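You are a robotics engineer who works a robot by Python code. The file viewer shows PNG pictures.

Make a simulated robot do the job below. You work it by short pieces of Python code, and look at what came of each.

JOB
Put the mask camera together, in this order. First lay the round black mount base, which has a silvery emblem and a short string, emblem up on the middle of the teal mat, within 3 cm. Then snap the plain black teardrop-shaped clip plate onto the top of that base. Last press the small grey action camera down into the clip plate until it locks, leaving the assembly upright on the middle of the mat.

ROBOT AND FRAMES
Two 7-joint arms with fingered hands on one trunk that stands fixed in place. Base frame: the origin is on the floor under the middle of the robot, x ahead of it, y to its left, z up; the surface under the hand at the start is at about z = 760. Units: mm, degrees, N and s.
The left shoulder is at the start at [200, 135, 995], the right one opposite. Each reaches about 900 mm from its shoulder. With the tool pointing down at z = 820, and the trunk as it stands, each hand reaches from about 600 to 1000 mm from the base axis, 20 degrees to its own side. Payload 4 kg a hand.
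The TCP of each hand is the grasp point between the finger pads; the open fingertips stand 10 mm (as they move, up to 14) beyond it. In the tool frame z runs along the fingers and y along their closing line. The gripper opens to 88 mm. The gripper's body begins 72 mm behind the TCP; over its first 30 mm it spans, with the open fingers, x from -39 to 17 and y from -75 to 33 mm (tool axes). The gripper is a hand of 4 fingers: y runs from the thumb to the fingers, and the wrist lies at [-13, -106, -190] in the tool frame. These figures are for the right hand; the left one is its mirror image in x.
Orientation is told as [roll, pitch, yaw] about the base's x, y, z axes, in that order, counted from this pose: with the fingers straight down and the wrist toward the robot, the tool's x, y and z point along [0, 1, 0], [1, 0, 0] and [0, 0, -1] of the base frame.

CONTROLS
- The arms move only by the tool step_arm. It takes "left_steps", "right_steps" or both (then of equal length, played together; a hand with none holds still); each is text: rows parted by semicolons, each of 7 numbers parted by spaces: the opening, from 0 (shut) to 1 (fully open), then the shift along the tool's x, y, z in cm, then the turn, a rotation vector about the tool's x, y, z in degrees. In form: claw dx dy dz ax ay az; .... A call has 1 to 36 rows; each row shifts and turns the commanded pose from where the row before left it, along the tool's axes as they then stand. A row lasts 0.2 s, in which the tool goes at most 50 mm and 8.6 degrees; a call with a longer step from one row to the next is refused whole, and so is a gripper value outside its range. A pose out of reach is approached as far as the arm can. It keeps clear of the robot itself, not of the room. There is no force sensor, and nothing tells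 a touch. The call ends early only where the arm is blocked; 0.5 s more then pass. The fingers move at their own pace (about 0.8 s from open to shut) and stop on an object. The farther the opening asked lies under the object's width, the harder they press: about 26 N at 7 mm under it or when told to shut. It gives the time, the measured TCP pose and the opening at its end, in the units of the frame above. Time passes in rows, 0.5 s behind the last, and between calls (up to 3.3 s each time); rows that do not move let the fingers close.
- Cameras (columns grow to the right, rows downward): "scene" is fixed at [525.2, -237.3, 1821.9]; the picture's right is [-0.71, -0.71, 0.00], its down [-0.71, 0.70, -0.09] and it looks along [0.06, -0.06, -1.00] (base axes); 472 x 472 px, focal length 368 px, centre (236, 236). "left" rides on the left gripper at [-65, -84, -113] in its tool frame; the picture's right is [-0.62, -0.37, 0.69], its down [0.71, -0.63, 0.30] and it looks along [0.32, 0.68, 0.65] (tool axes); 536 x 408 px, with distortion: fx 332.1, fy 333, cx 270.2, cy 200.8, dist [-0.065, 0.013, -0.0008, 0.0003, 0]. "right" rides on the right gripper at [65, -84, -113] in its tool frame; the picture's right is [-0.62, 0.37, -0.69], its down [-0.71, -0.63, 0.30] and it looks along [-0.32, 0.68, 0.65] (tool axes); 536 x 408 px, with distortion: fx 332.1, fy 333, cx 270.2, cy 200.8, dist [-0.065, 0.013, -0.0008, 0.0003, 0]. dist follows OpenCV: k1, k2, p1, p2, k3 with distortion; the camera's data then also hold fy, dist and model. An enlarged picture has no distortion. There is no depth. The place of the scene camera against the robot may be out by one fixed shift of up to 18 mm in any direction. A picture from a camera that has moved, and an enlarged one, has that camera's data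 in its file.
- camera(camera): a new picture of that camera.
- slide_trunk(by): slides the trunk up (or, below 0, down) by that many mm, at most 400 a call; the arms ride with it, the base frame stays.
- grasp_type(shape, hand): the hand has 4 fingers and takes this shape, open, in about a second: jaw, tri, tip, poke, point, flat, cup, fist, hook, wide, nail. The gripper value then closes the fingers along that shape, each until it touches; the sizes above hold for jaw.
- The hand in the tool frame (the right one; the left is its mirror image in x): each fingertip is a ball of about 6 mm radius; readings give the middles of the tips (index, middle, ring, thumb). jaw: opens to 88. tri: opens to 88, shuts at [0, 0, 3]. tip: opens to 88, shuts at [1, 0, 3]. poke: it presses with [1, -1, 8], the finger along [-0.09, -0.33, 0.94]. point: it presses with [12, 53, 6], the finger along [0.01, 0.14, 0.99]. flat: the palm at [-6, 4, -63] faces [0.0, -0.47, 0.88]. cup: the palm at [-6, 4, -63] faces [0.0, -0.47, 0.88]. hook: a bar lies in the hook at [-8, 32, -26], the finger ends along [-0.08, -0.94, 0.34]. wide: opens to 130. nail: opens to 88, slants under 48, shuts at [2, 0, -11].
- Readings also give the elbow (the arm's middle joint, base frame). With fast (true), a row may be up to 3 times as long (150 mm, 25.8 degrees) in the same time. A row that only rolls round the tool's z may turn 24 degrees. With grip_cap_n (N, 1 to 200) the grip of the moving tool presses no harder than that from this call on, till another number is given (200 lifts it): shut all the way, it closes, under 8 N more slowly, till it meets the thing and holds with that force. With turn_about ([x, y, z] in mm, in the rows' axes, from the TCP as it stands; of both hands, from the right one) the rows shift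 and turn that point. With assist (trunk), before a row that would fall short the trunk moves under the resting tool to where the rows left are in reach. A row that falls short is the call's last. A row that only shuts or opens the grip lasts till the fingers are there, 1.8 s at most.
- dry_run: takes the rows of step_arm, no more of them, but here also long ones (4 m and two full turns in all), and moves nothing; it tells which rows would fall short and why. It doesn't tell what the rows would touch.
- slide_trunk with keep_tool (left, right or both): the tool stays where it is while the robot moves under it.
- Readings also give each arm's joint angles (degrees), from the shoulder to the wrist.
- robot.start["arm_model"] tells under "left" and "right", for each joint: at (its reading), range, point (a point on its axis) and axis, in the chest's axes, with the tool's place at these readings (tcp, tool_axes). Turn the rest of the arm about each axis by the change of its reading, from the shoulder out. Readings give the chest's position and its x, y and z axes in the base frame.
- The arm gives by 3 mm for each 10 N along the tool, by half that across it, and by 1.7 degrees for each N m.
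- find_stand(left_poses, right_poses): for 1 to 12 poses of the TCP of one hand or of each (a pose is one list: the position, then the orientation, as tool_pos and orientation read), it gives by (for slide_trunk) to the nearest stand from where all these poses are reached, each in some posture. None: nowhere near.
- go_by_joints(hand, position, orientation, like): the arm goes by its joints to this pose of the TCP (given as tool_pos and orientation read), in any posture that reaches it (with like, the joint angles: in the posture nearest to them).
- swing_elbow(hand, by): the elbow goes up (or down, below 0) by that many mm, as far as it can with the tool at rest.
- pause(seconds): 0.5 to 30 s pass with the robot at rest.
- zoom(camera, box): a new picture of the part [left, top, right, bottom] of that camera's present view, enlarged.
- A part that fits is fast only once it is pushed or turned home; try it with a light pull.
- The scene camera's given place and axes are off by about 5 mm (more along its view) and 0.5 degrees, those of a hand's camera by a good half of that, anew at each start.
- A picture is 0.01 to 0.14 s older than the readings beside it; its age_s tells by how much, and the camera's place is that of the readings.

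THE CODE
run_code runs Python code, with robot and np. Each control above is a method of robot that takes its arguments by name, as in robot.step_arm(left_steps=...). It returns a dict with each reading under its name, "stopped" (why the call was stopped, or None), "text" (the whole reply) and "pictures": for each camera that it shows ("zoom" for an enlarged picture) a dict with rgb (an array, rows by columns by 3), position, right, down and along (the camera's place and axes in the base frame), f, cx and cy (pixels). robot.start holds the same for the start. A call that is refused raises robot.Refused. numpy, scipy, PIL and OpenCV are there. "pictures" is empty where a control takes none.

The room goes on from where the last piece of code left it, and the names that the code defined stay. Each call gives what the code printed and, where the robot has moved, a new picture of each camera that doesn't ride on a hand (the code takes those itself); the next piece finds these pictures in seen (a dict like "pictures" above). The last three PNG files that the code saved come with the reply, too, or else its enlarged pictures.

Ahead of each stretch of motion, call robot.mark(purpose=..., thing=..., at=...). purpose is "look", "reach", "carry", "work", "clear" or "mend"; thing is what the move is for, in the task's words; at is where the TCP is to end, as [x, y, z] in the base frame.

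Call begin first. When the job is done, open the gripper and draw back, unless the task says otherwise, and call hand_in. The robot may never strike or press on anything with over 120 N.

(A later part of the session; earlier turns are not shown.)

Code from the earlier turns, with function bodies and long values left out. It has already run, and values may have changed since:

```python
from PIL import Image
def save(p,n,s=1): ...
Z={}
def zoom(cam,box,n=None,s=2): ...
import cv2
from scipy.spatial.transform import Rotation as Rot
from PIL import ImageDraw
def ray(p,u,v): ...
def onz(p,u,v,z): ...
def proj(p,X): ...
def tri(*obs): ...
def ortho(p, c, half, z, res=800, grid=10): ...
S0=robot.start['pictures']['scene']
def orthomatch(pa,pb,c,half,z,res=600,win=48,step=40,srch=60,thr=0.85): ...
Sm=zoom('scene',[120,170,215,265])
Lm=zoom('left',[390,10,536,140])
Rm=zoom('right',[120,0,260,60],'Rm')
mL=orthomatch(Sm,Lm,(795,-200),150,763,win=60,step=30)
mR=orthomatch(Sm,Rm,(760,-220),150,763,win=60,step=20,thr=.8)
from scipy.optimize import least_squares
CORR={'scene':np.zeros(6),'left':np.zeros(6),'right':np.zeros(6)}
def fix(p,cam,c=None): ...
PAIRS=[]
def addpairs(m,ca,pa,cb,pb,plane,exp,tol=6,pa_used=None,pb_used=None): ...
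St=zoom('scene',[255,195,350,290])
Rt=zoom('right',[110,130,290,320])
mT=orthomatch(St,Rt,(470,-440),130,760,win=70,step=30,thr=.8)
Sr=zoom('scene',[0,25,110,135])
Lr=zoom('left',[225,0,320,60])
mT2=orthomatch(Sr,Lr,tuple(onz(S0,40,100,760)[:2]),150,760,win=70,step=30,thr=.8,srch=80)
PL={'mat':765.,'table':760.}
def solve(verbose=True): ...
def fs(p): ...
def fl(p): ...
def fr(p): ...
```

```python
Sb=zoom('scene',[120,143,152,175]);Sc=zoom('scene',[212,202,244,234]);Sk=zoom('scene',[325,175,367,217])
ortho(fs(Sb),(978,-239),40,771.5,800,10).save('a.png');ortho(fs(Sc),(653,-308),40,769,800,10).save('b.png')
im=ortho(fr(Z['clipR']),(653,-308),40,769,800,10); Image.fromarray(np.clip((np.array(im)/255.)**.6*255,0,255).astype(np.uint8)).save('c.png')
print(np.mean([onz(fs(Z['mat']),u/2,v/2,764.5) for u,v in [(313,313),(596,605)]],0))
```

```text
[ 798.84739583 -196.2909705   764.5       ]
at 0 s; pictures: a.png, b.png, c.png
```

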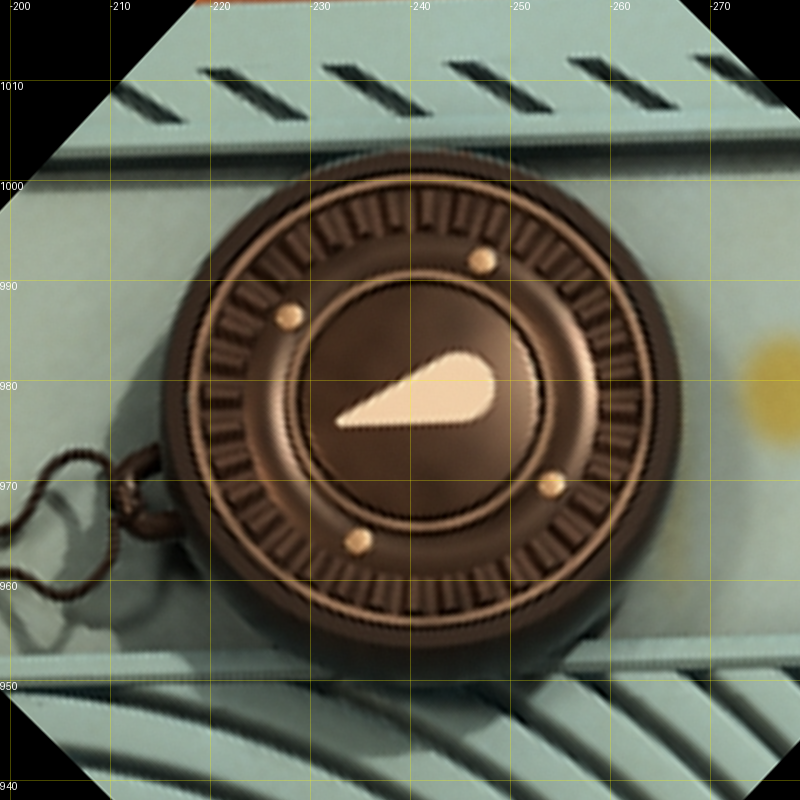

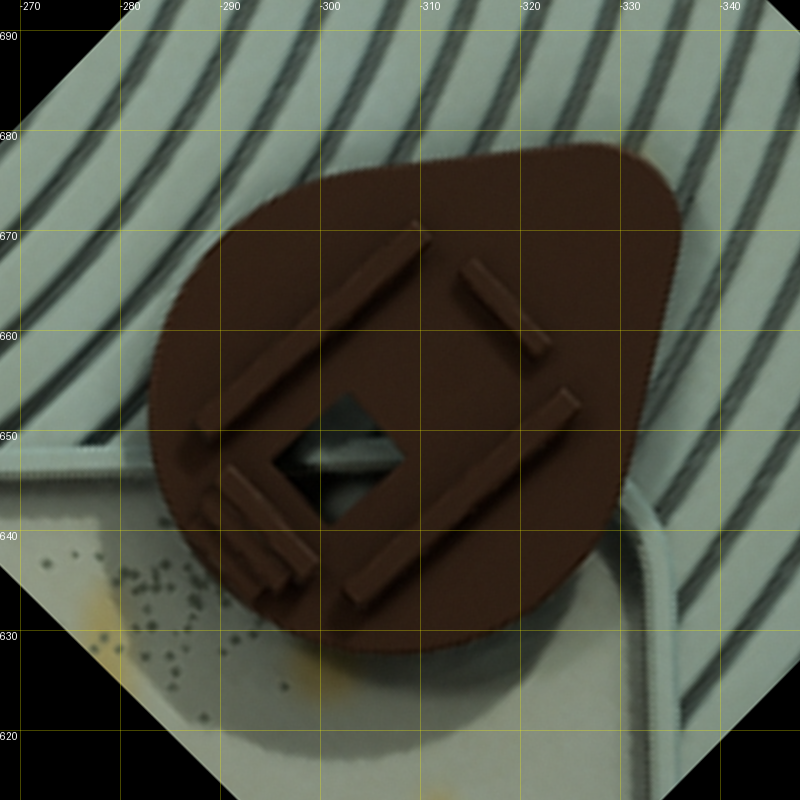

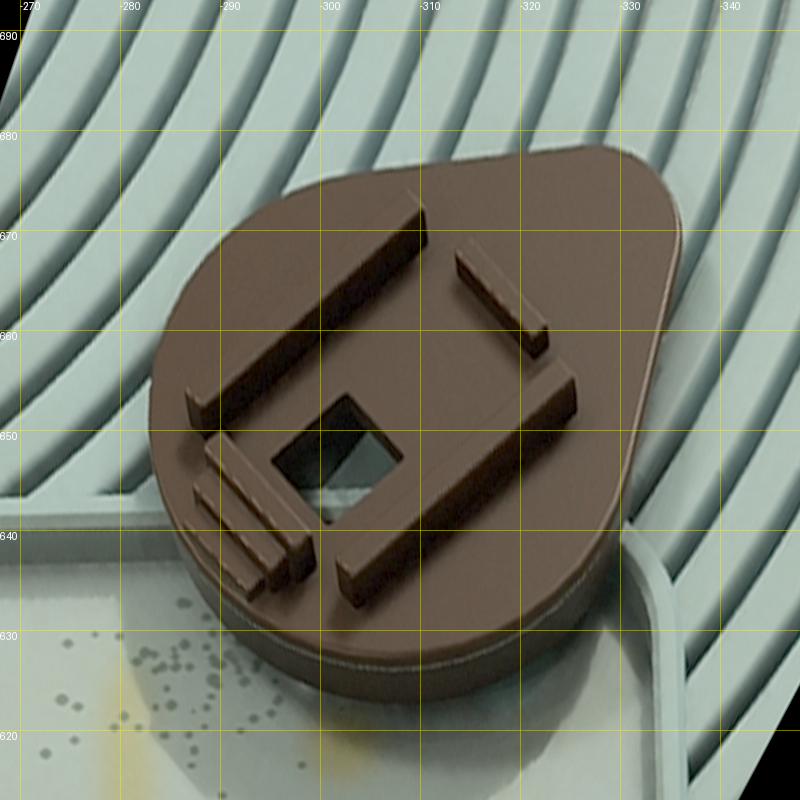

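```python
R0m=np.array([[0,1,0],[1,0,0],[0,0,-1.]])
def Rof(o): return Rot.from_euler('xyz',o,degrees=True).as_matrix()@R0m
def Oof(R): return Rot.from_matrix(R@R0m.T).as_euler('xyz',degrees=True)
def RY(yaw,lean=0,pitch=0):
    # lean: about tool y, fingers swing toward -tool x ; pitch: about tool x, fingers swing toward +tool y
    return Rof([0,0,yaw])@Rot.from_euler('x',-pitch,degrees=True).as_matrix()@Rot.from_euler('y',-lean,degrees=True).as_matrix()
ST={'last':robot.start}
def cur(h='right'):
    r=ST['last']; return np.array(r[h+'_tool_pos'],float),Rof(r[h+'_orientation'])
def mkrows(P0,Ra,way,g0,vmax=42,wmax=7.5,n=None,ease=True,hold=0):
    # way: list of (P,R,g); smooth path through the way points
    from scipy.interpolate import PchipInterpolator
    from scipy.spatial.transform import RotationSpline,Slerp
    Ps=[np.array(P0,float)]+[np.array(w[0],float) for w in way]; Rs=[Ra]+[w[1] for w in way]; gs=[g0]+[w[2] for w in way]
    d=[max(np.linalg.norm(Ps[i+1]-Ps[i])/vmax,np.degrees(Rot.from_matrix(Rs[i].T@Rs[i+1]).magnitude())/wmax,1e-3) for i in range(len(way))]
    t=np.r_[0,np.cumsum(d)]; Pi=PchipInterpolator(t,np.array(Ps)); sl=Slerp(t,Rot.from_matrix(np.array(Rs)))
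    N=n or max(1,int(np.ceil(t[-1]))+(2 if ease and t[-1]>2 else 0))
    while True:
        w=np.ones(N)
        if ease and N>=4: w[0]=w[-1]=.4; w[1]=w[-2]=.8
        s=np.clip(np.r_[0,np.cumsum(w)]/w.sum()*t[-1],0,t[-1])
        PP=Pi(s); RR=sl(s).as_matrix(); gg=np.interp(s,t,gs); rows=[]; ok=True
        for k in range(N):
            dp=RR[k].T@(PP[k+1]-PP[k]); rv=Rot.from_matrix(RR[k].T@RR[k+1]).as_rotvec(degrees=True)
            if np.linalg.norm(dp)>49 or np.linalg.norm(rv)>8.4: ok=False
            rows.append([gg[k+1],*(dp/10),*rv])
        if ok: break
        N+=1
    rows+=[[gs[-1],0,0,0,0,0,0]]*hold
    return rows
def txt(rows): return '; '.join(' '.join('%.4f'%v for v in r) for r in rows)
def show(r,h='right'):
    print('t',r.get('time'),'stop',r.get('stopped'),'pos',r.get(h+'_tool_pos'),'ori',r.get(h+'_orientation'),'w',r.get(h+'_width'),'\n tips',r.get(h+'_fingertips'),'\n q',r.get(h+'_joint angles'),'elbow',r.get(h+'_elbow'),'chest',r.get('chest position'))
G={'right':1.,'left':1.}
def move(way,h='right',dry=False,start=None,cap=None,**kw):
    P,R=start or cur(h); rows=mkrows(P,R,way,G[h],**kw)
    if dry:
        r=robot.dry_run(**{h+'_steps':txt(rows)}); print(len(rows),'rows:',r['text']); return r
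    a={h+'_steps':txt(rows)}
    if cap: a['grip_cap_n']=cap
    r=robot.step_arm(**a); ST['last']=r; G[h]=way[-1][2]; print(len(rows),'rows'); show(r,h); return r
B0=np.array([978,-241,768.])
for lean in (35,40,45):
    R=RY(72,lean); print(lean,R[:,2].round(2),Oof(R).round(1))
    move([(B0+[-20,5,60],R,.8),(B0,R,.8)],dry=True)
```

```text
35 [ 0.55 -0.18 -0.82] [-35.   0.  72.]
24 rows: every row is in reach
right fingertips at the last pose, as now bent (base frame): [[988.0, -194.0, 764.0], [1000.0, -197.0, 771.0], [1009.0, -200.0, 781.0], [961.0, -289.0, 768.0]]
40 [ 0.61 -0.2  -0.77] [-40.   0.  72.]
24 rows: every row is in reach
right fingertips at the last pose, as now bent (base frame): [[989.0, -195.0, 763.0], [1000.0, -197.0, 771.0], [1008.0, -200.0, 783.0], [961.0, -290.0, 767.0]]
45 [ 0.67 -0.22 -0.71] [-45.   0.  72.]
24 rows: every row is in reach
right fingertips at the last pose, as now bent (base frame): [[990.0, -195.0, 763.0], [1000.0, -197.0, 772.0], [1007.0, -200.0, 785.0], [961.0, -290.0, 768.0]]
at 0 s; pictures: scene
```

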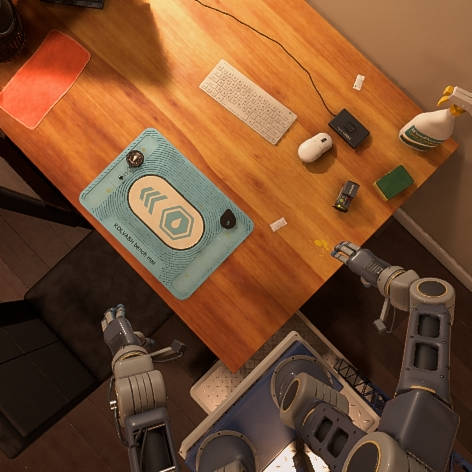

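```python
def dr(way,h='right',start=None):
    P,R=start or cur(h); rows=[]
    for p,r,g in way:
        rows.append([g,*(R.T@(np.array(p)-P)/10),*Rot.from_matrix(R.T@r).as_rotvec(degrees=True)]); P,R=np.array(p,float),r
    try: t=robot.dry_run(**{h+'_steps':txt(rows)})['text']
    except robot.Refused as e: t='REFUSED '+str(e)
    return t.split('\n'+h+' fingertips')[0]
for lean in (20,25,30):
    R=RY(72,lean); print(lean,dr([(B0+[-20,5,60],R,.8),(B0,R,.8)]))
M=np.array([799,-196,771.])
R=RY(72,35)
for y in (45,20,-15): print('place',y,dr([(B0+[-20,5,60],R,.8),(B0,R,.8),(B0+[-20,0,40],R,.8),(M+[0,0,30],RY(y,39),.5),(M,RY(y,39),.5)]))
C0=np.array([652,-307,773.])
for y0,y1 in ((-47.5,60),(-115,20),(20,90)):
    print('plate',y0,y1,dr([(M+[0,0,60],RY(30,35),.8),(C0+[0,0,50],RY(y0),.8),(C0,RY(y0),.8),(C0+[0,0,50],RY(y0),.8),(M+[0,0,50],RY(y1),.8),(M+[0,0,10],RY(y1),.8)]))
K0=np.array([465,-600,800.])
for y1 in (-10,-30,-65):
    print('cam',y1,dr([(K0+[0,0,80],RY(20),.8),(K0,RY(20),.8),(K0+[0,0,80],RY(20),.8),(M+[0,0,90],RY(y1),.8),(M+[0,0,45],RY(y1),.8)]))
```

```text
20 right hand would fall short: row 1, 2 (row 1: the arm is stretched; short by 14.0 mm and 2.0 degrees; no clear posture reaches the last pose from here; with assist the robot looks for a place from which the rows are in reach)
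25 right hand would fall short: row 2 (row 2: the arm is stretched; short by 52.0 mm and 0.0 degrees; no clear posture reaches the last pose from here; it does with the tool turned by [-9.0, -29.0, 0.0] degrees about the base axes; with assist the robot looks for a place from which the rows are in reach)
30 right hand would fall short: row 2 (row 2: the arm is stretched; short by 10.0 mm and 0.0 degrees; no clear posture reaches the last pose from here; it does with the tool turned by [-9.0, -29.0, 0.0] degrees about the base axes; with assist the robot looks for a place from which the rows are in reach)
place 45 every row is in reach
place 20 every row is in reach
place -15 every row is in reach
plate -47.5 60 right hand would fall short: row 1, 2, 3, 4 (row 1: the arm would meet the other arm; short by 56.0 mm and 5.0 degrees; another posture of the arm reaches the last pose; with assist the robot looks for a place from which the rows are in reach)
plate -115 20 right hand would fall short: row 1, 2, 3, 4, 5 (row 1: the arm would meet the other arm; short by 56.0 mm and 5.0 degrees; another posture of the arm reaches the last pose; with assist the robot looks for a place from which the rows are in reach)
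plate 20 90 right hand would fall short: row 1 (row 1: the arm would meet the other arm; short by 56.0 mm and 5.0 degrees; another posture of the arm reaches the last pose; with assist the robot looks for a place from which the rows are in reach)
cam -10 every row is in reach
cam -30 every row is in reach
cam -65 every row is in reach
at 0 s; pictures: scene
```

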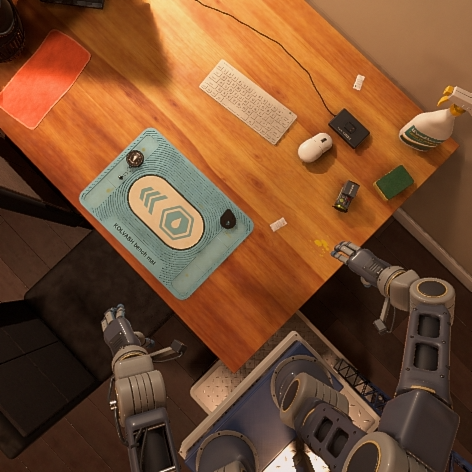

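```python
R=RY(72,37)
def pre(y): return [(np.array([700,-330,900]),RY(50,25),.8),(B0+[-20,5,60],R,.8),(B0,R,.8),(B0+[-20,0,40],R,.8),(M+[0,0,30],RY(y,40),.5),(M,RY(y,40),.5),(M+[0,0,50],RY(y,30),.5)]
for yb,y0,y1,yc in ((23,-47.5,60,-30),(43,-115,20,-10),(-12,20,90,-65),(45,-47.5,80,-10)):
    w=pre(yb)+[(C0+[0,0,50],RY(y0),.8),(C0,RY(y0),.8),(C0+[0,0,50],RY(y0),.8),(M+[0,0,50],RY(y1),.8),(M+[0,0,10],RY(y1),.8),(M+[0,0,80],RY(y1),.8),(K0+[0,0,80],RY(20),.8),(K0,RY(20),.8),(K0+[0,0,80],RY(20),.8),(M+[0,0,90],RY(yc),.8),(M+[0,0,45],RY(yc),.8)]
    print(yb,y0,y1,yc,dr(w))
```

```text
23 -47.5 60 -30 every row is in reach
43 -115 20 -10 every row is in reach
-12 20 90 -65 every row is in reach
45 -47.5 80 -10 every row is in reach
at 0 s; pictures: scene
```

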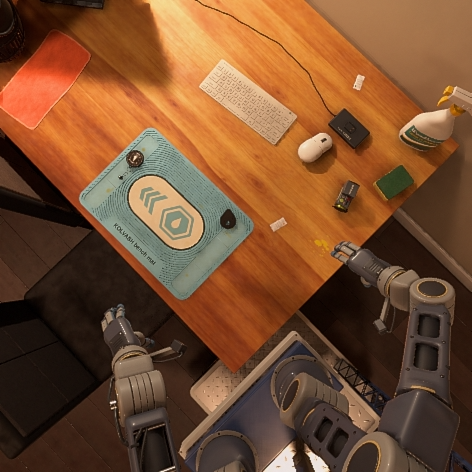

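```python
robot.mark(purpose='reach',thing='round black mount base',at=[978,-241,770])
r=robot.grasp_type(shape='tip',hand='right'); ST['last']=r; show(r)
Rb=RY(72,37)
r=move([(np.array([700,-330,910]),RY(45,22),.9),(B0+[-14,4,45],Rb,.8)])
R1=robot.camera(camera='right')['pictures']['right']; save(R1,'r.png',2)
L1=robot.camera(camera='left')['pictures']['left']; save(L1,'l.png',1.5)
```

```text
t 0.9 stop None pos [353.2, -420.8, 975.4] ori [0.1, 0.0, 0.1] w 87.8 
 tips [[1.4, 48.5, 2.5], [-7.5, -2.8, -35.1], [-20.8, -6.2, -43.7], [-0.1, -50.7, 0.9]] 
 q [73.9, 0.6, -7.5, 132.0, 48.5, 52.7, -113.7] elbow [206.0, -177.1, 1355.6] chest [200.2, -0.4, 993.7]
18 rows
t 5.5 stop None pos [963.4, -238.6, 813.0] ori [-37.1, 0.1, 71.9] w 69.4 
 tips [[-0.1, 40.9, 2.6], [-6.6, -2.6, -38.6], [-20.8, -5.8, -47.0], [0.0, -42.2, 2.9]] 
 q [20.5, 70.2, 14.1, 47.4, 43.6, 37.4, -133.9] elbow [529.3, -250.1, 1082.7] chest [201.9, -0.6, 993.9]
at 6 s; pictures: scene, r.png, l.png
```

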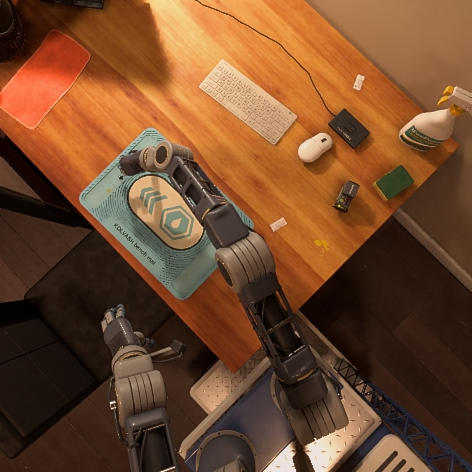

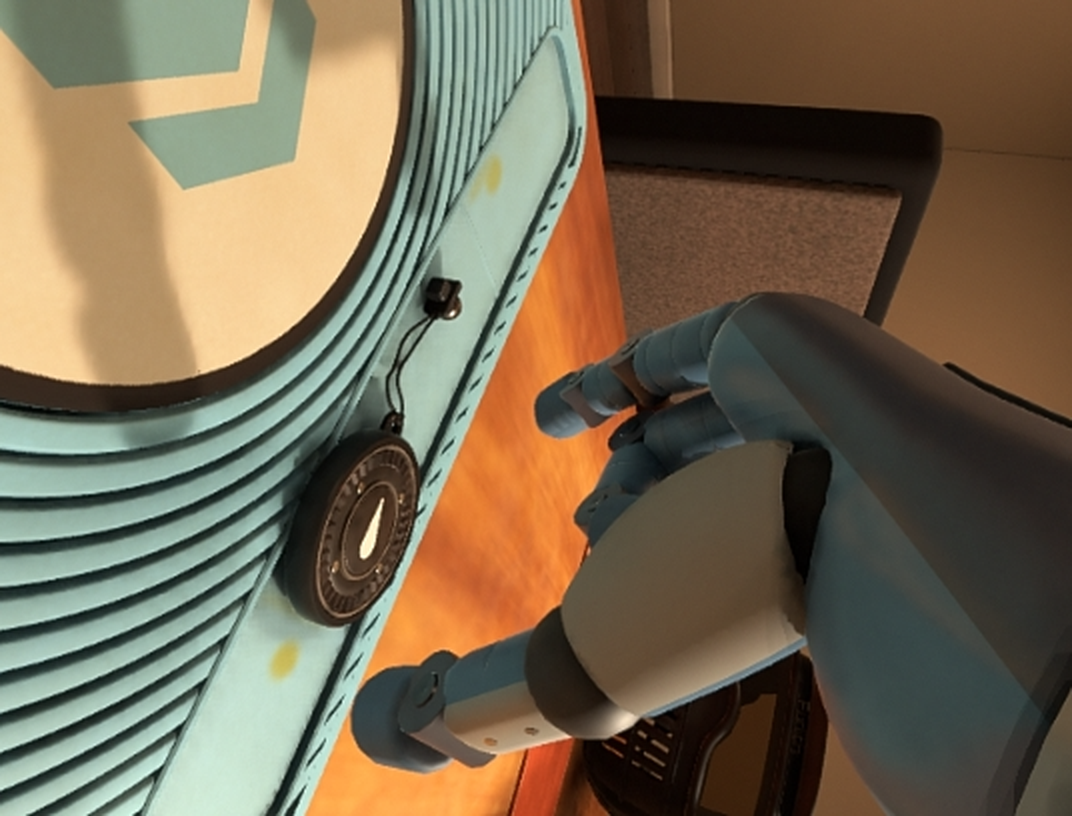

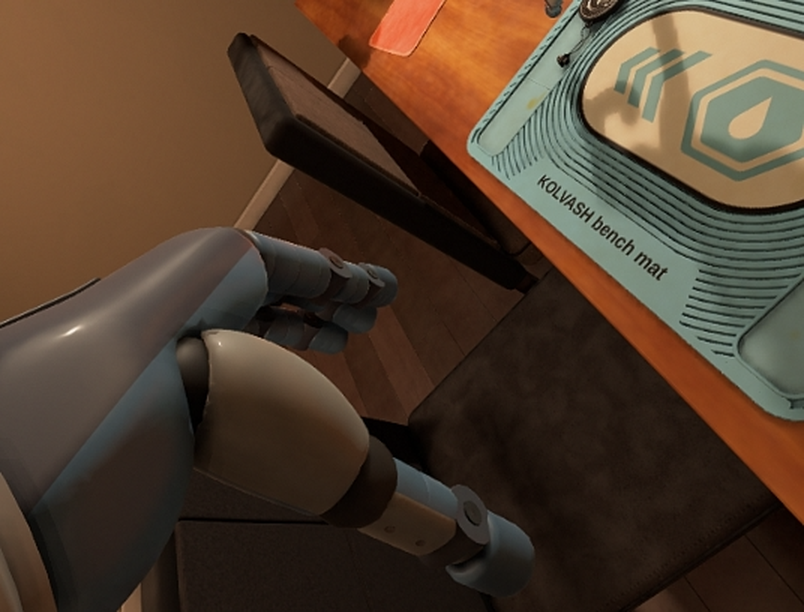

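```python
Rb1=zoom('right',[125,195,235,325],'Rb1')
Rc1=zoom('right',[0,0,190,130],'Rc1')
print({k:v for k,v in R1.items() if k!='rgb'})
ortho(fr(R1),(930,-215),90,PL['mat'],900,10).save('c.png')
```

```text
{'position': array([ 822. , -281.5,  864.4]), 'right': array([0.1863, 0.3284, 0.926 ]), 'down': array([ 0.5224, -0.8314,  0.1897]), 'along': array([ 0.8321,  0.4483, -0.3264]), 'f': 332.1, 'cx': 270.2, 'cy': 200.8, 'fy': 333.0, 'dist': array([-0.065 ,  0.013 , -0.0008,  0.0003,  0.    ]), 'model': 'radial', 'age_s': 0.113}
at 6 s; pictures: Rb1.png, Rc1.png, c.png
```

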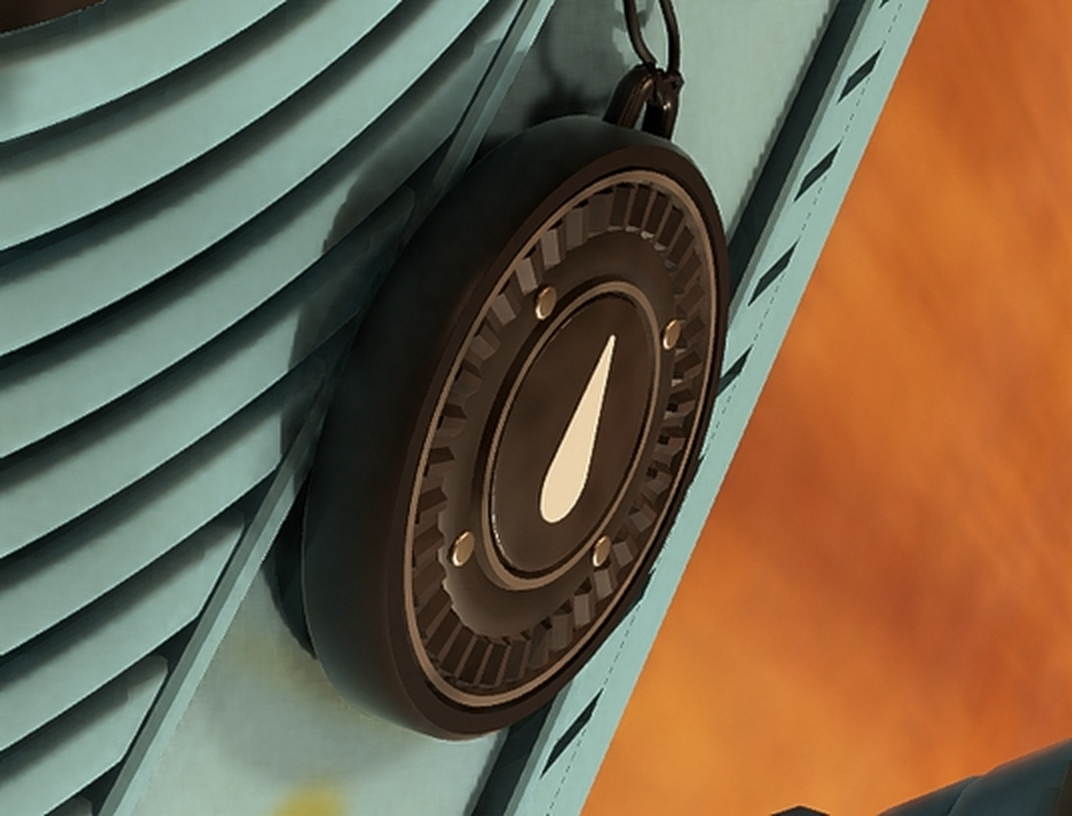

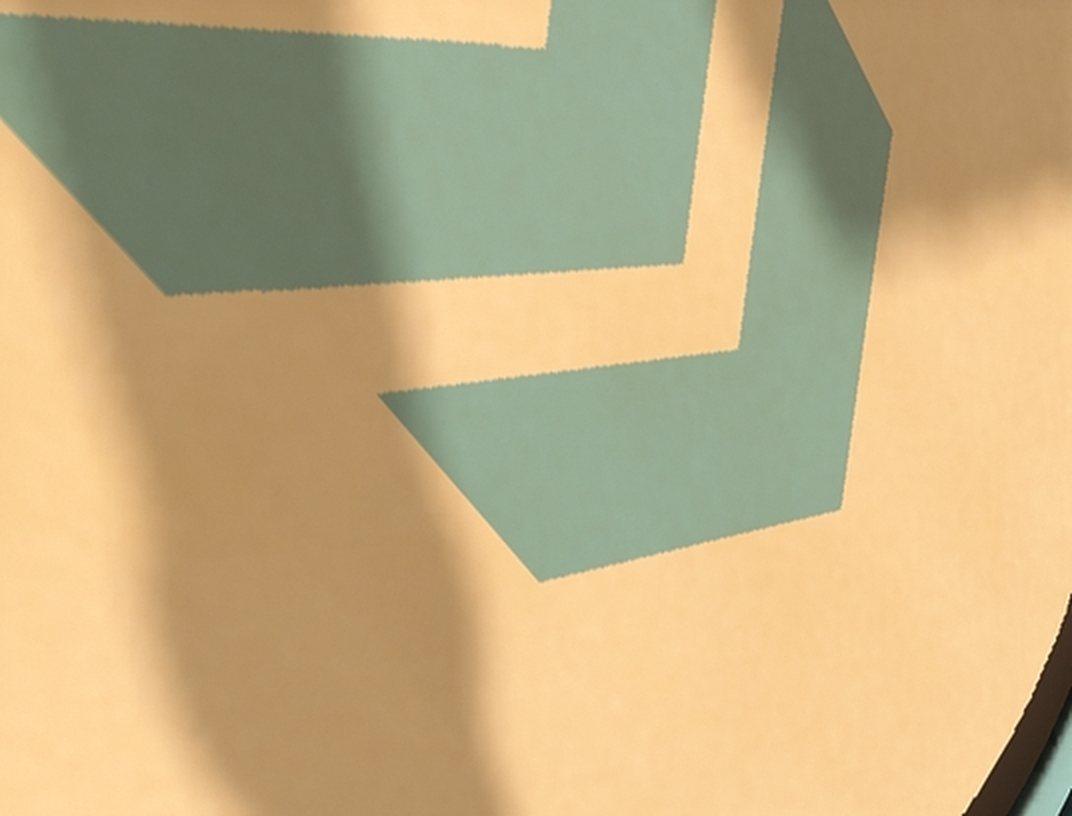

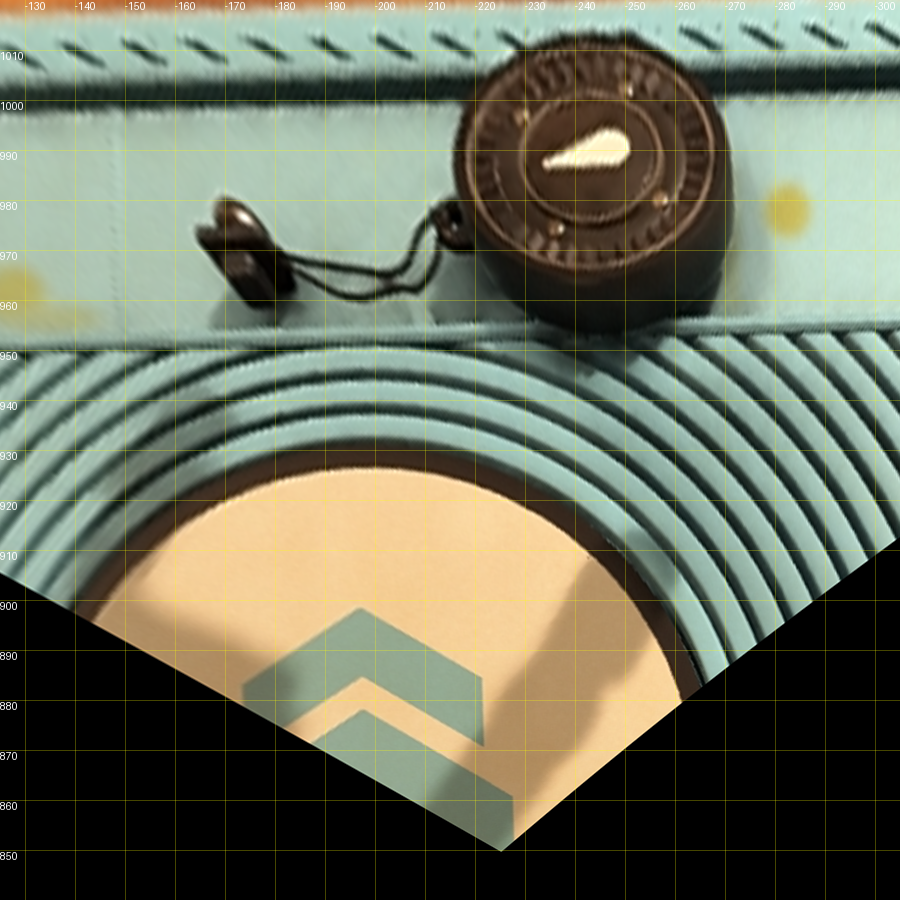

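```python
def corner(p,uv,w=5):
    g=cv2.cvtColor(p['rgb'],cv2.COLOR_RGB2GRAY)
    c=cv2.cornerSubPix(g,np.array([[np.array(uv)-.5]],np.float32),(w,w),(-1,-1),(3,50,1e-3))[0,0]+.5
    return c.astype(float)
Sh=dict(Sm)
for uv in [(842,510),(540,582),(378,395),(739,349),(684,263),(166,296),(893,129),(547,49)]:
    a=corner(Rc1,np.array(uv)/2); X=onz(fr(Rc1),*a,PL['mat'])
    b0=proj(fs(Sm),X)[0]; b=corner(Sm,b0,5); b=corner(Sm,b,4)
    l=corner(Lm,proj(fl(Lm),onz(fs(Sm),*b,PL['mat']))[0],4)
    print(X.round(1),(onz(fs(Sm),*b,PL['mat'])-X).round(1),(onz(fl(Lm),*l,PL['mat'])-X).round(1))
```

```text
[ 898.5 -197.1  764.5] [-2.   0.5  0. ] [-2.   0.6  0. ]
[ 884.5 -221.4  764.5] [0. 0. 0.] [1.3 0.2 0. ]
[ 870.5 -221.8  764.5] [-0. -0.  0.] [-1.6  0.4  0. ]
[ 884.6 -197.5  764.5] [0. 0. 0.] [-2.4  0.1  0. ]
[ 878.1 -197.7  764.5] [-1.4  1.7  0. ] [-1.6  1.6  0. ]
[ 860.7 -227.5  764.5] [ 1.1 -1.8  0. ] [ 0.2 -1.5  0. ]
[ 883.1 -173.5  764.5] [ 0. -0.  0.] [ 0. -0.  0.]
[ 864.2 -198.   764.5] [-0. -0.  0.] [-2.2  0.5  0. ]
at 6 s; pictures: none, as the robot has not moved
```

```python
def chroma(p):
    q=dict(p); a=p['rgb'].astype(np.float32)+1; c=(a[...,0]-a[...,1])/(a[...,0]+a[...,1])
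    lo,hi=-.05,.09; c=np.clip((c-lo)/(hi-lo),0,1)*200+30; q['rgb']=np.repeat(c[...,None],3,2).astype(np.uint8); return q
def calib_add(cam,p,c,half,win=110,step=25):
    pa=fs(Sm); pb=fix(p,cam)
    m=orthomatch(chroma(pa),chroma(pb),c,half,PL['mat'],res=int(half*2/.2),win=win,step=step,srch=30,thr=.93)
    if not m: print('none'); return
    d=np.array([(b-a)[:2] for a,b,q in m]); md=np.median(d,0); print(len(m),md.round(2),d.std(0).round(2))
    if len(m)>20: m=[m[i] for i in np.linspace(0,len(m)-1,20).astype(int)]
    return addpairs(m,'scene',Sm,cam,p,'mat',md,1.2,pa,pb)
print(calib_add('right',R1,(880,-200),50,win=80,step=15))
solve()
riv_s=[(386,314),(588,420),(487,593),(284,485),(391,527)]; riv_r=[(602,550),(463,548),(546,302),(672,334),(613,336)]
def rivs():
    X=[]
    for a,b in zip(riv_s,riv_r):
        x,e=tri((fs(Sb),a[0]/2,a[1]/2),(fr(Rb1),b[0]/2,b[1]/2)); print(x.round(1),np.round(e,2)); X.append(x)
    X=np.array(X[:4]); c=X.mean(0); n=np.linalg.svd(X-c)[2][2]; n*=np.sign(n[2]); print(c,n,np.degrees(np.arccos(n[2]))); return c,n
cB,nB=rivs()
```

```text
56 [-0.37 -4.91] [0.36 0.52]
20
{'scene': array([-10.64,  -0.69,  -6.79,   0.1 ,  -0.26,  -0.08]), 'left': array([ 1.21, -2.39, -1.66,  0.32,  0.19, -0.04]), 'right': array([ 1.2 , -2.24,  3.23, -0.29, -0.02,  0.14])} {'mat': np.float64(766.7762570126124), 'table': np.float64(761.540597920617)} rms 0.18761791813340012 sd [4.98 5.45 2.19 0.3  0.25 0.14 1.42 1.09 1.48 0.14 0.15 0.16 1.38 1.11
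 1.43 0.12 0.13 0.17 1.6  1.82]
[ 992.  -250.2  771.8] [0.7 0.7]
[ 969.4 -257.1  772.9] [0.69 0.69]
[ 963.4 -237.9  773.6] [0.57 0.57]
[ 986.2 -231.1  772.3] [0.6 0.6]
[ 975.1 -235.8  773.5] [0.53 0.53]
[ 977.76290288 -244.05839305  772.64378054] [ 0.05619171 -0.01381422  0.99832443] 3.3172644915480416
at 6 s; pictures: none, as the robot has not moved
```

```python
def tips(r=None,h='right'):
    r=r or ST['last']; P=np.array(r[h+'_tool_pos']);R=Rof(r[h+'_orientation']); return P+np.array(r[h+'_fingertips'])@R.T
def draw(p,pts,s=2,rad=None,col=(0,255,0),im=None,gamma=1):
    if im is None: im=Image.fromarray(np.clip((p['rgb']/255.)**gamma*255,0,255).astype(np.uint8)).resize((p['rgb'].shape[1]*s,p['rgb'].shape[0]*s),Image.LANCZOS)
    d=ImageDraw.Draw(im)
    for X in pts:
        u,v=proj(p,X)[0]*s
        if rad:
            w=X-p['position']; w/=np.linalg.norm(w); a=np.cross(w,[0,0,1.]);a/=np.linalg.norm(a);b=np.cross(w,a)
            th=np.linspace(0,2*np.pi,40); uv=proj(p,X+rad*(np.outer(np.cos(th),a)+np.outer(np.sin(th),b)))*s
            d.line([tuple(x) for x in uv],fill=col)
        d.ellipse([u-2,v-2,u+2,v+2],fill=col)
    return im
T=tips(); print(T.round(1))
Ti=zoom('right',[250,170,330,240]); Tt=zoom('right',[165,315,255,395]); Tl=zoom('left',[345,0,395,30])
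for p,n,f in((Ti,'a',fr),(Tt,'b',fr),(Tl,'c',fl)):
    im=draw(p,T[[0,3]],rad=6,col=(255,0,0),gamma=.6); draw(f(p),T[[0,3]],rad=6,im=im).save(n+'.png')
```

```text
[[ 977.7 -200.2  810.9]
 [ 945.5 -235.4  847.8]
 [ 950.4 -240.4  863. ]
 [ 952.  -279.3  810.8]]
at 6 s; pictures: a.png, b.png, c.png
```

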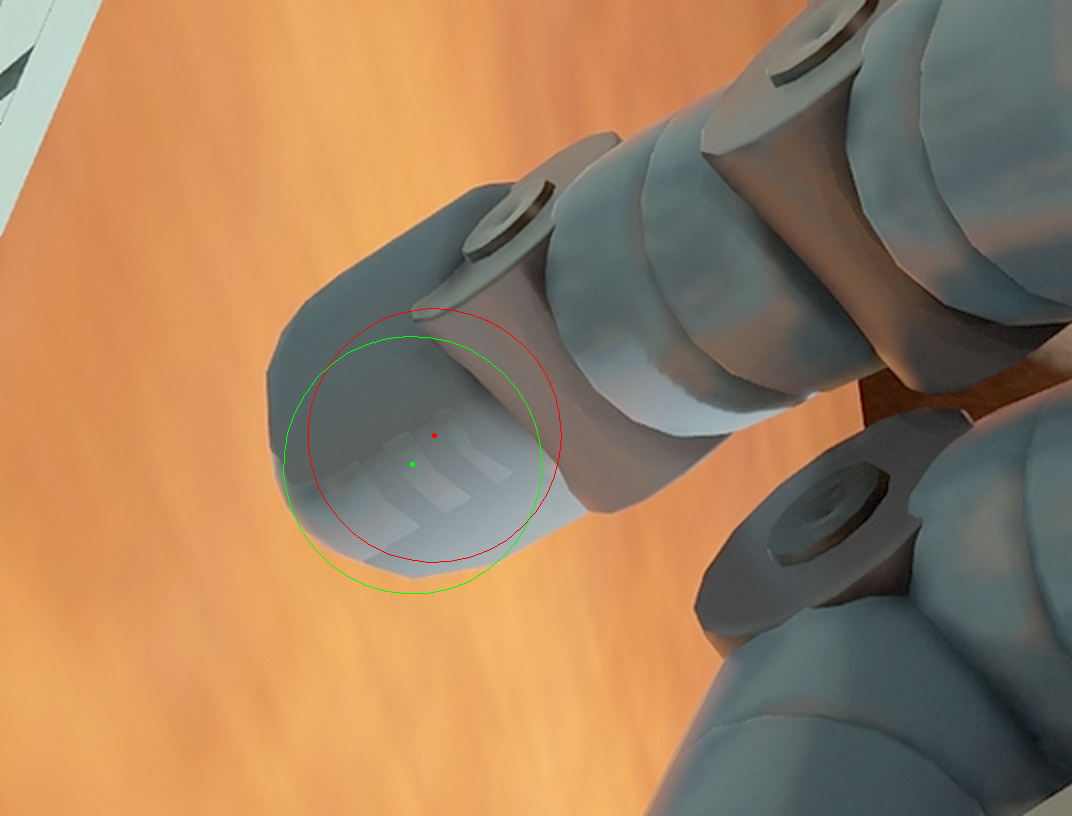

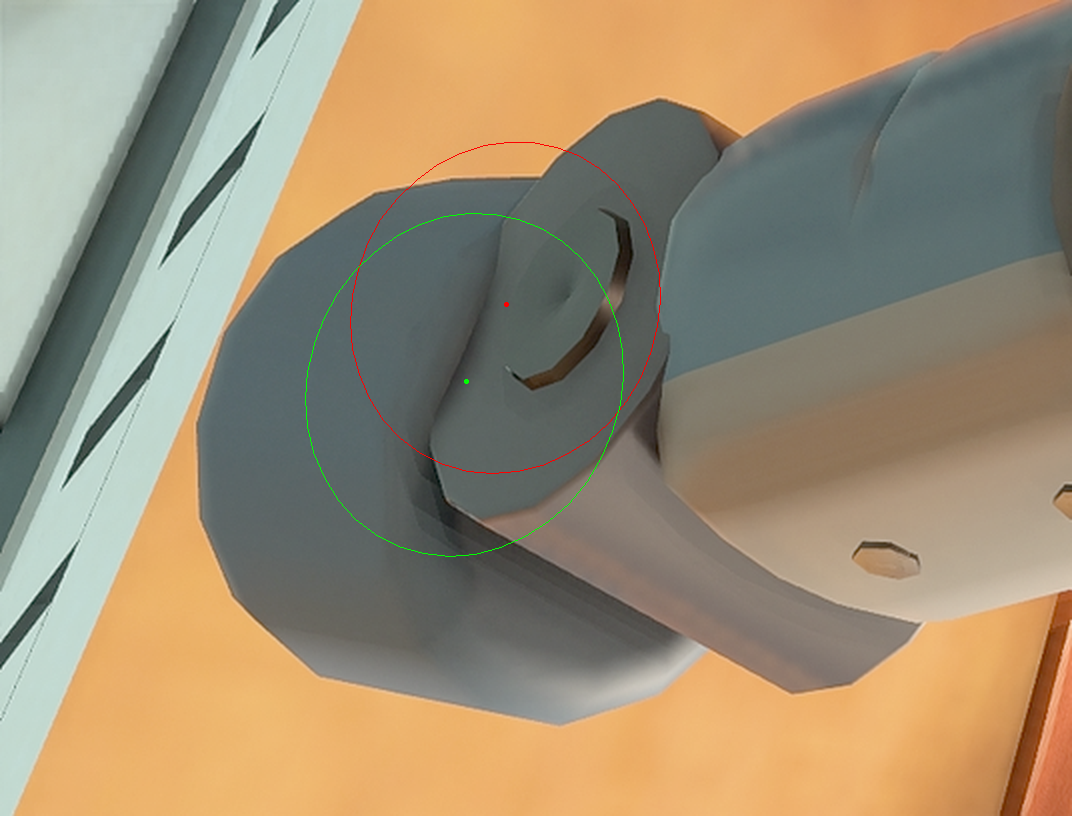

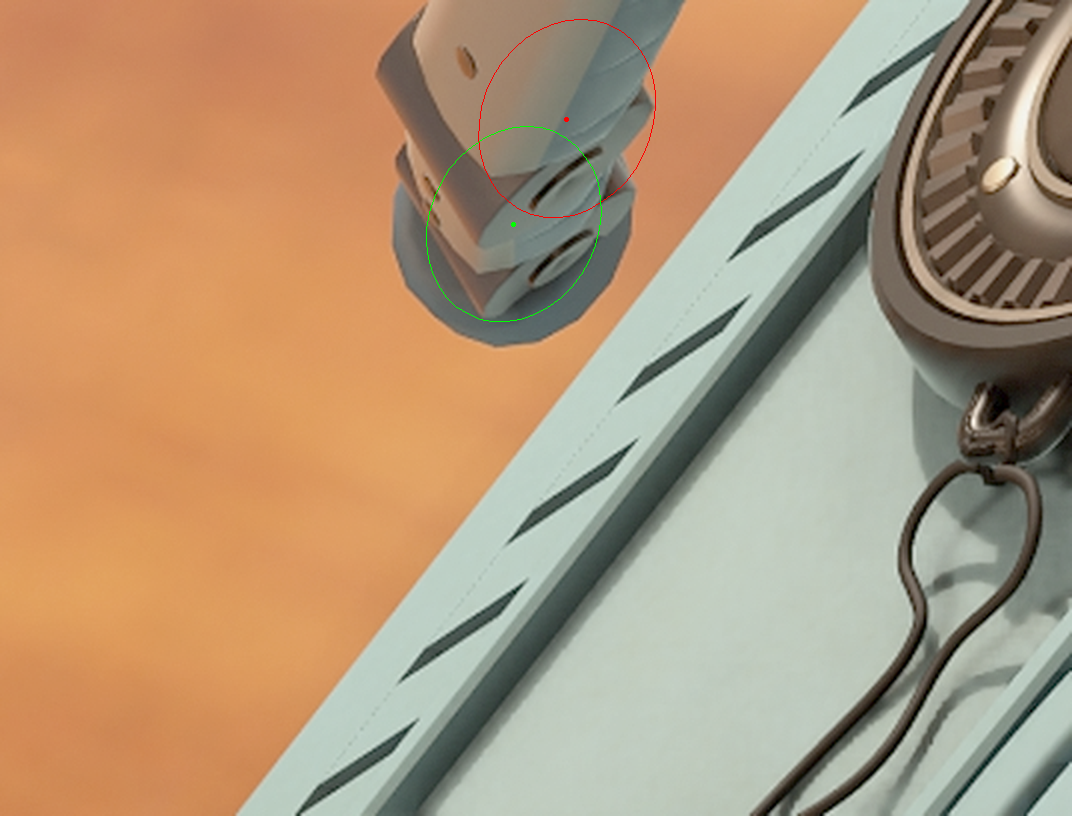

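```python
Rb=RY(75,37)
Pg=np.array([977.6,-244,770.6])-Rb@np.array([0,-.6,3.2]); print(Pg)
r=move([(Pg+[-2,0,18],Rb,.76),(Pg,Rb,.74)],vmax=14)
R2=robot.camera(camera='right')['pictures']['right']
T=tips(); print(T.round(1))
Rb2=zoom('right',[170,170,380,400]); draw(fr(Rb2),T[[0,3]],rad=6,gamma=.7).save('a.png')
Lb2=zoom('left',[360,0,430,45]); draw(fl(Lb2),T[[0,3]],rad=6,gamma=.7).save('b.png')
Sb2=zoom('scene',[110,133,160,183]); draw(fs(Sb2),T[[0,3]],rad=6,gamma=.7).save('c.png')
```

```text
[ 975.89510367 -242.9220087   773.15563363]
6 rows
t 7.0 stop None pos [976.7, -241.4, 773.8] ori [-36.9, 0.1, 74.7] w 64.4 
 tips [[0.2, 38.7, 3.3], [-6.6, -2.6, -38.6], [-20.8, -5.8, -47.0], [0.0, -39.7, 1.3]] 
 q [18.9, 80.6, 12.7, 31.8, 41.2, 44.4, -131.9] elbow [545.1, -246.1, 1017.4] chest [201.9, -0.6, 993.9]
[[ 988.7 -204.6  771. ]
 [ 958.8 -239.1  808.6]
 [ 964.  -243.9  823.9]
 [ 967.  -279.9  772.8]]
at 7 s; pictures: scene, a.png, b.png, c.png
```

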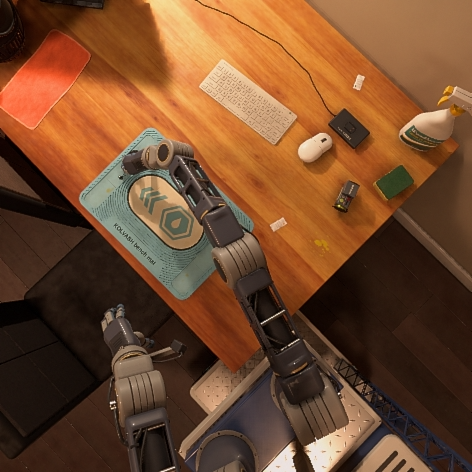

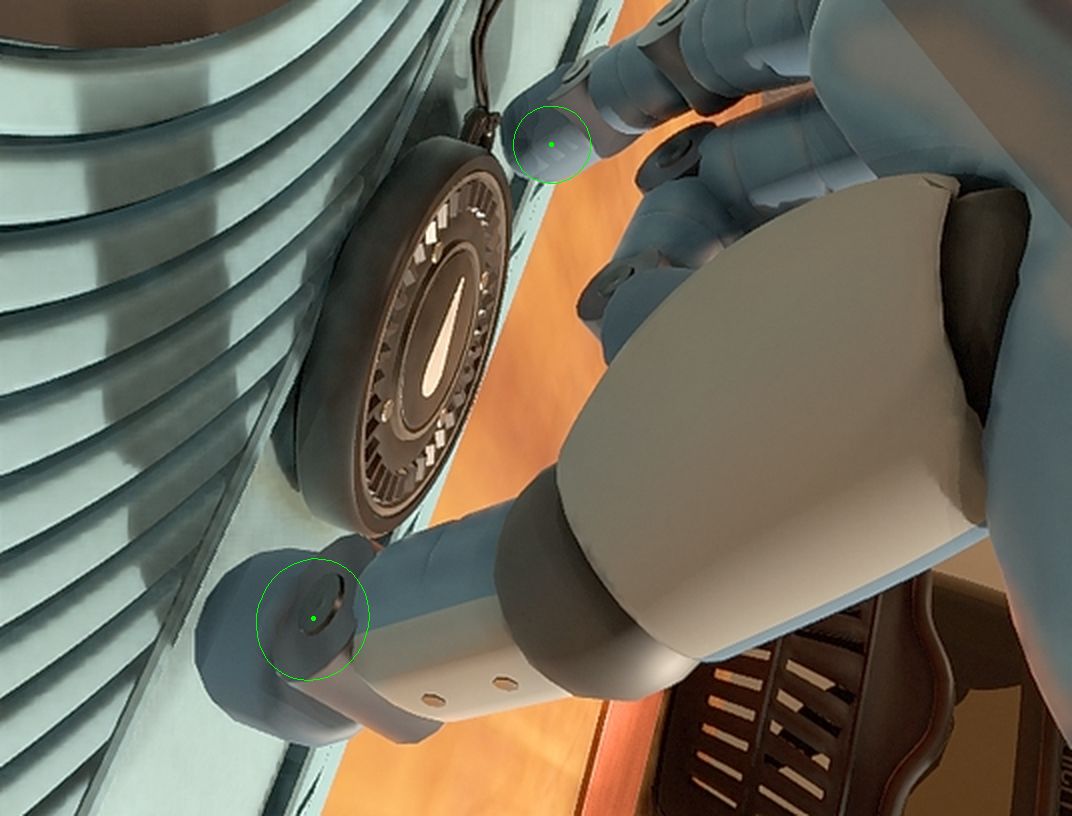

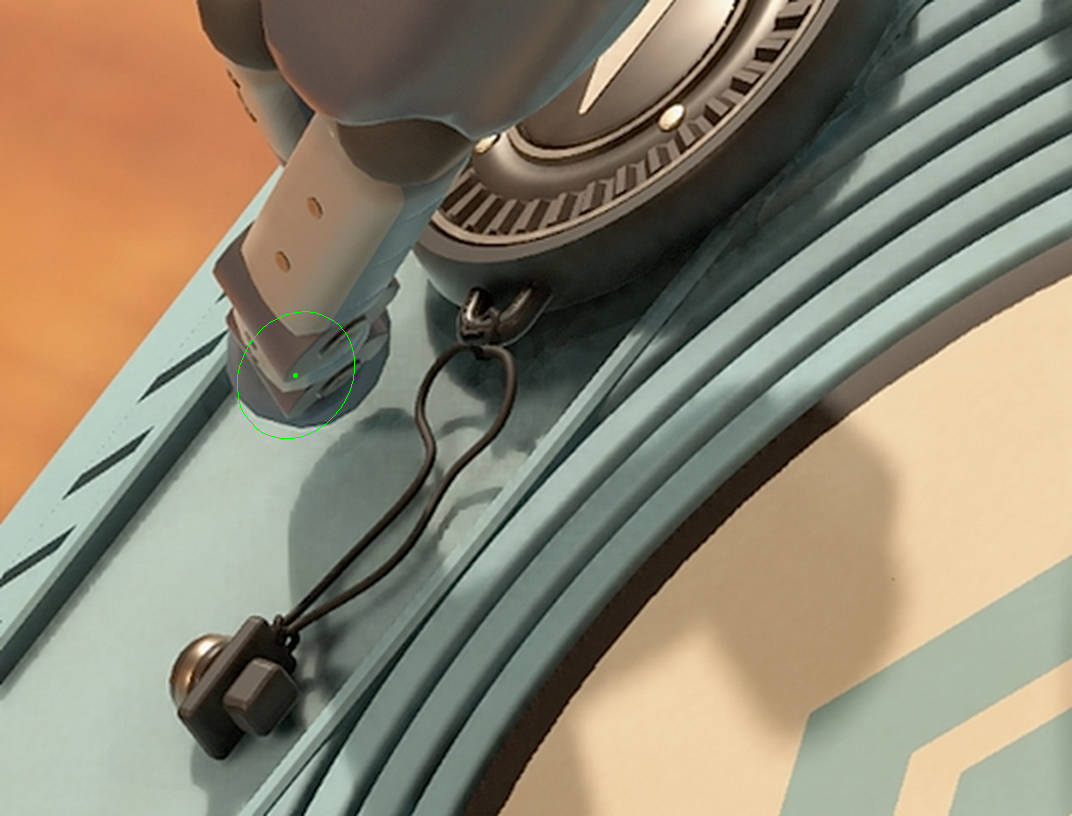

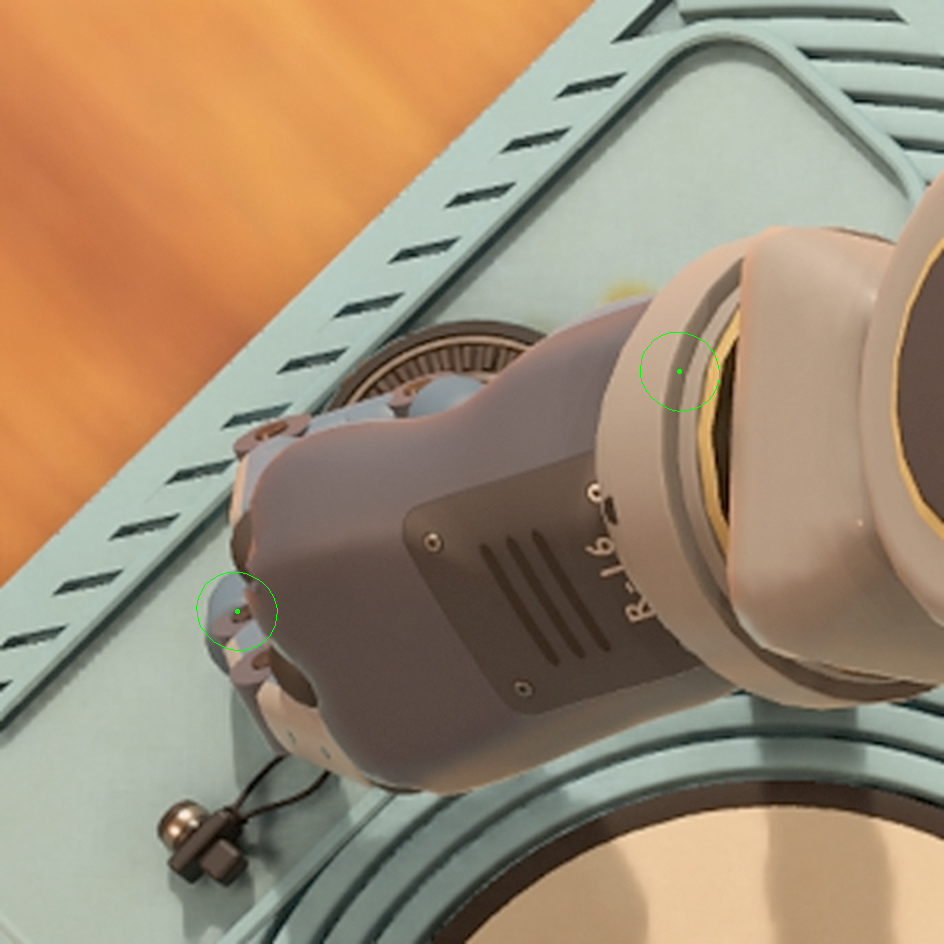

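```python
print('tip',tri((fr(Rb2),541/2,137/2),(fl(Lb2),308/2,358/2)))
print('emblem tip',tri((fr(Rb2),463/2,278/2),(fl(Lb2),581/2,113/2)))
print('riv',tri((fr(Rb2),437/2,252/2),(fl(Lb2),673/2,117/2)))
print('riv',tri((fr(Rb2),485/2,280/2),(fl(Lb2),486/2,143/2)))
print('riv',tri((fr(Rb2),437/2,252/2),(fs(Sb),487/2,593/2)))
print('riv',tri((fr(Rb2),388/2,411/2),(fs(Sb),588/2,420/2)))
p=zoom('right',[250,175,330,245]); draw(fr(p),T[[0,3]],rad=6,gamma=.6).save('a.png')
p=zoom('right',[175,290,275,390]); draw(fr(p),T[[0,3]],rad=6,gamma=.6).save('b.png')
```

```text
tip (array([ 986.80778716, -205.6127994 ,  770.91545195]), [1.448960329858599, 1.4489603298586535])
emblem tip (array([ 975.04175329, -235.74191708,  772.48999895]), [1.6166808609780825, 1.6166808609780654])
riv (array([ 962.85255677, -237.98674866,  772.74868142]), [1.5363375172610474, 1.5363375172610088])
riv (array([ 985.94879195, -230.87549992,  771.29012708]), [1.4639518867564862, 1.4639518867563994])
riv (array([ 964.13659234, -237.5999967 ,  771.03595241]), [0.9736956441510797, 0.9736956441511608])
riv (array([ 970.18421843, -256.73658055,  770.59245008]), [1.1141262921541437, 1.1141262921542052])
at 7 s; pictures: a.png, b.png
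```

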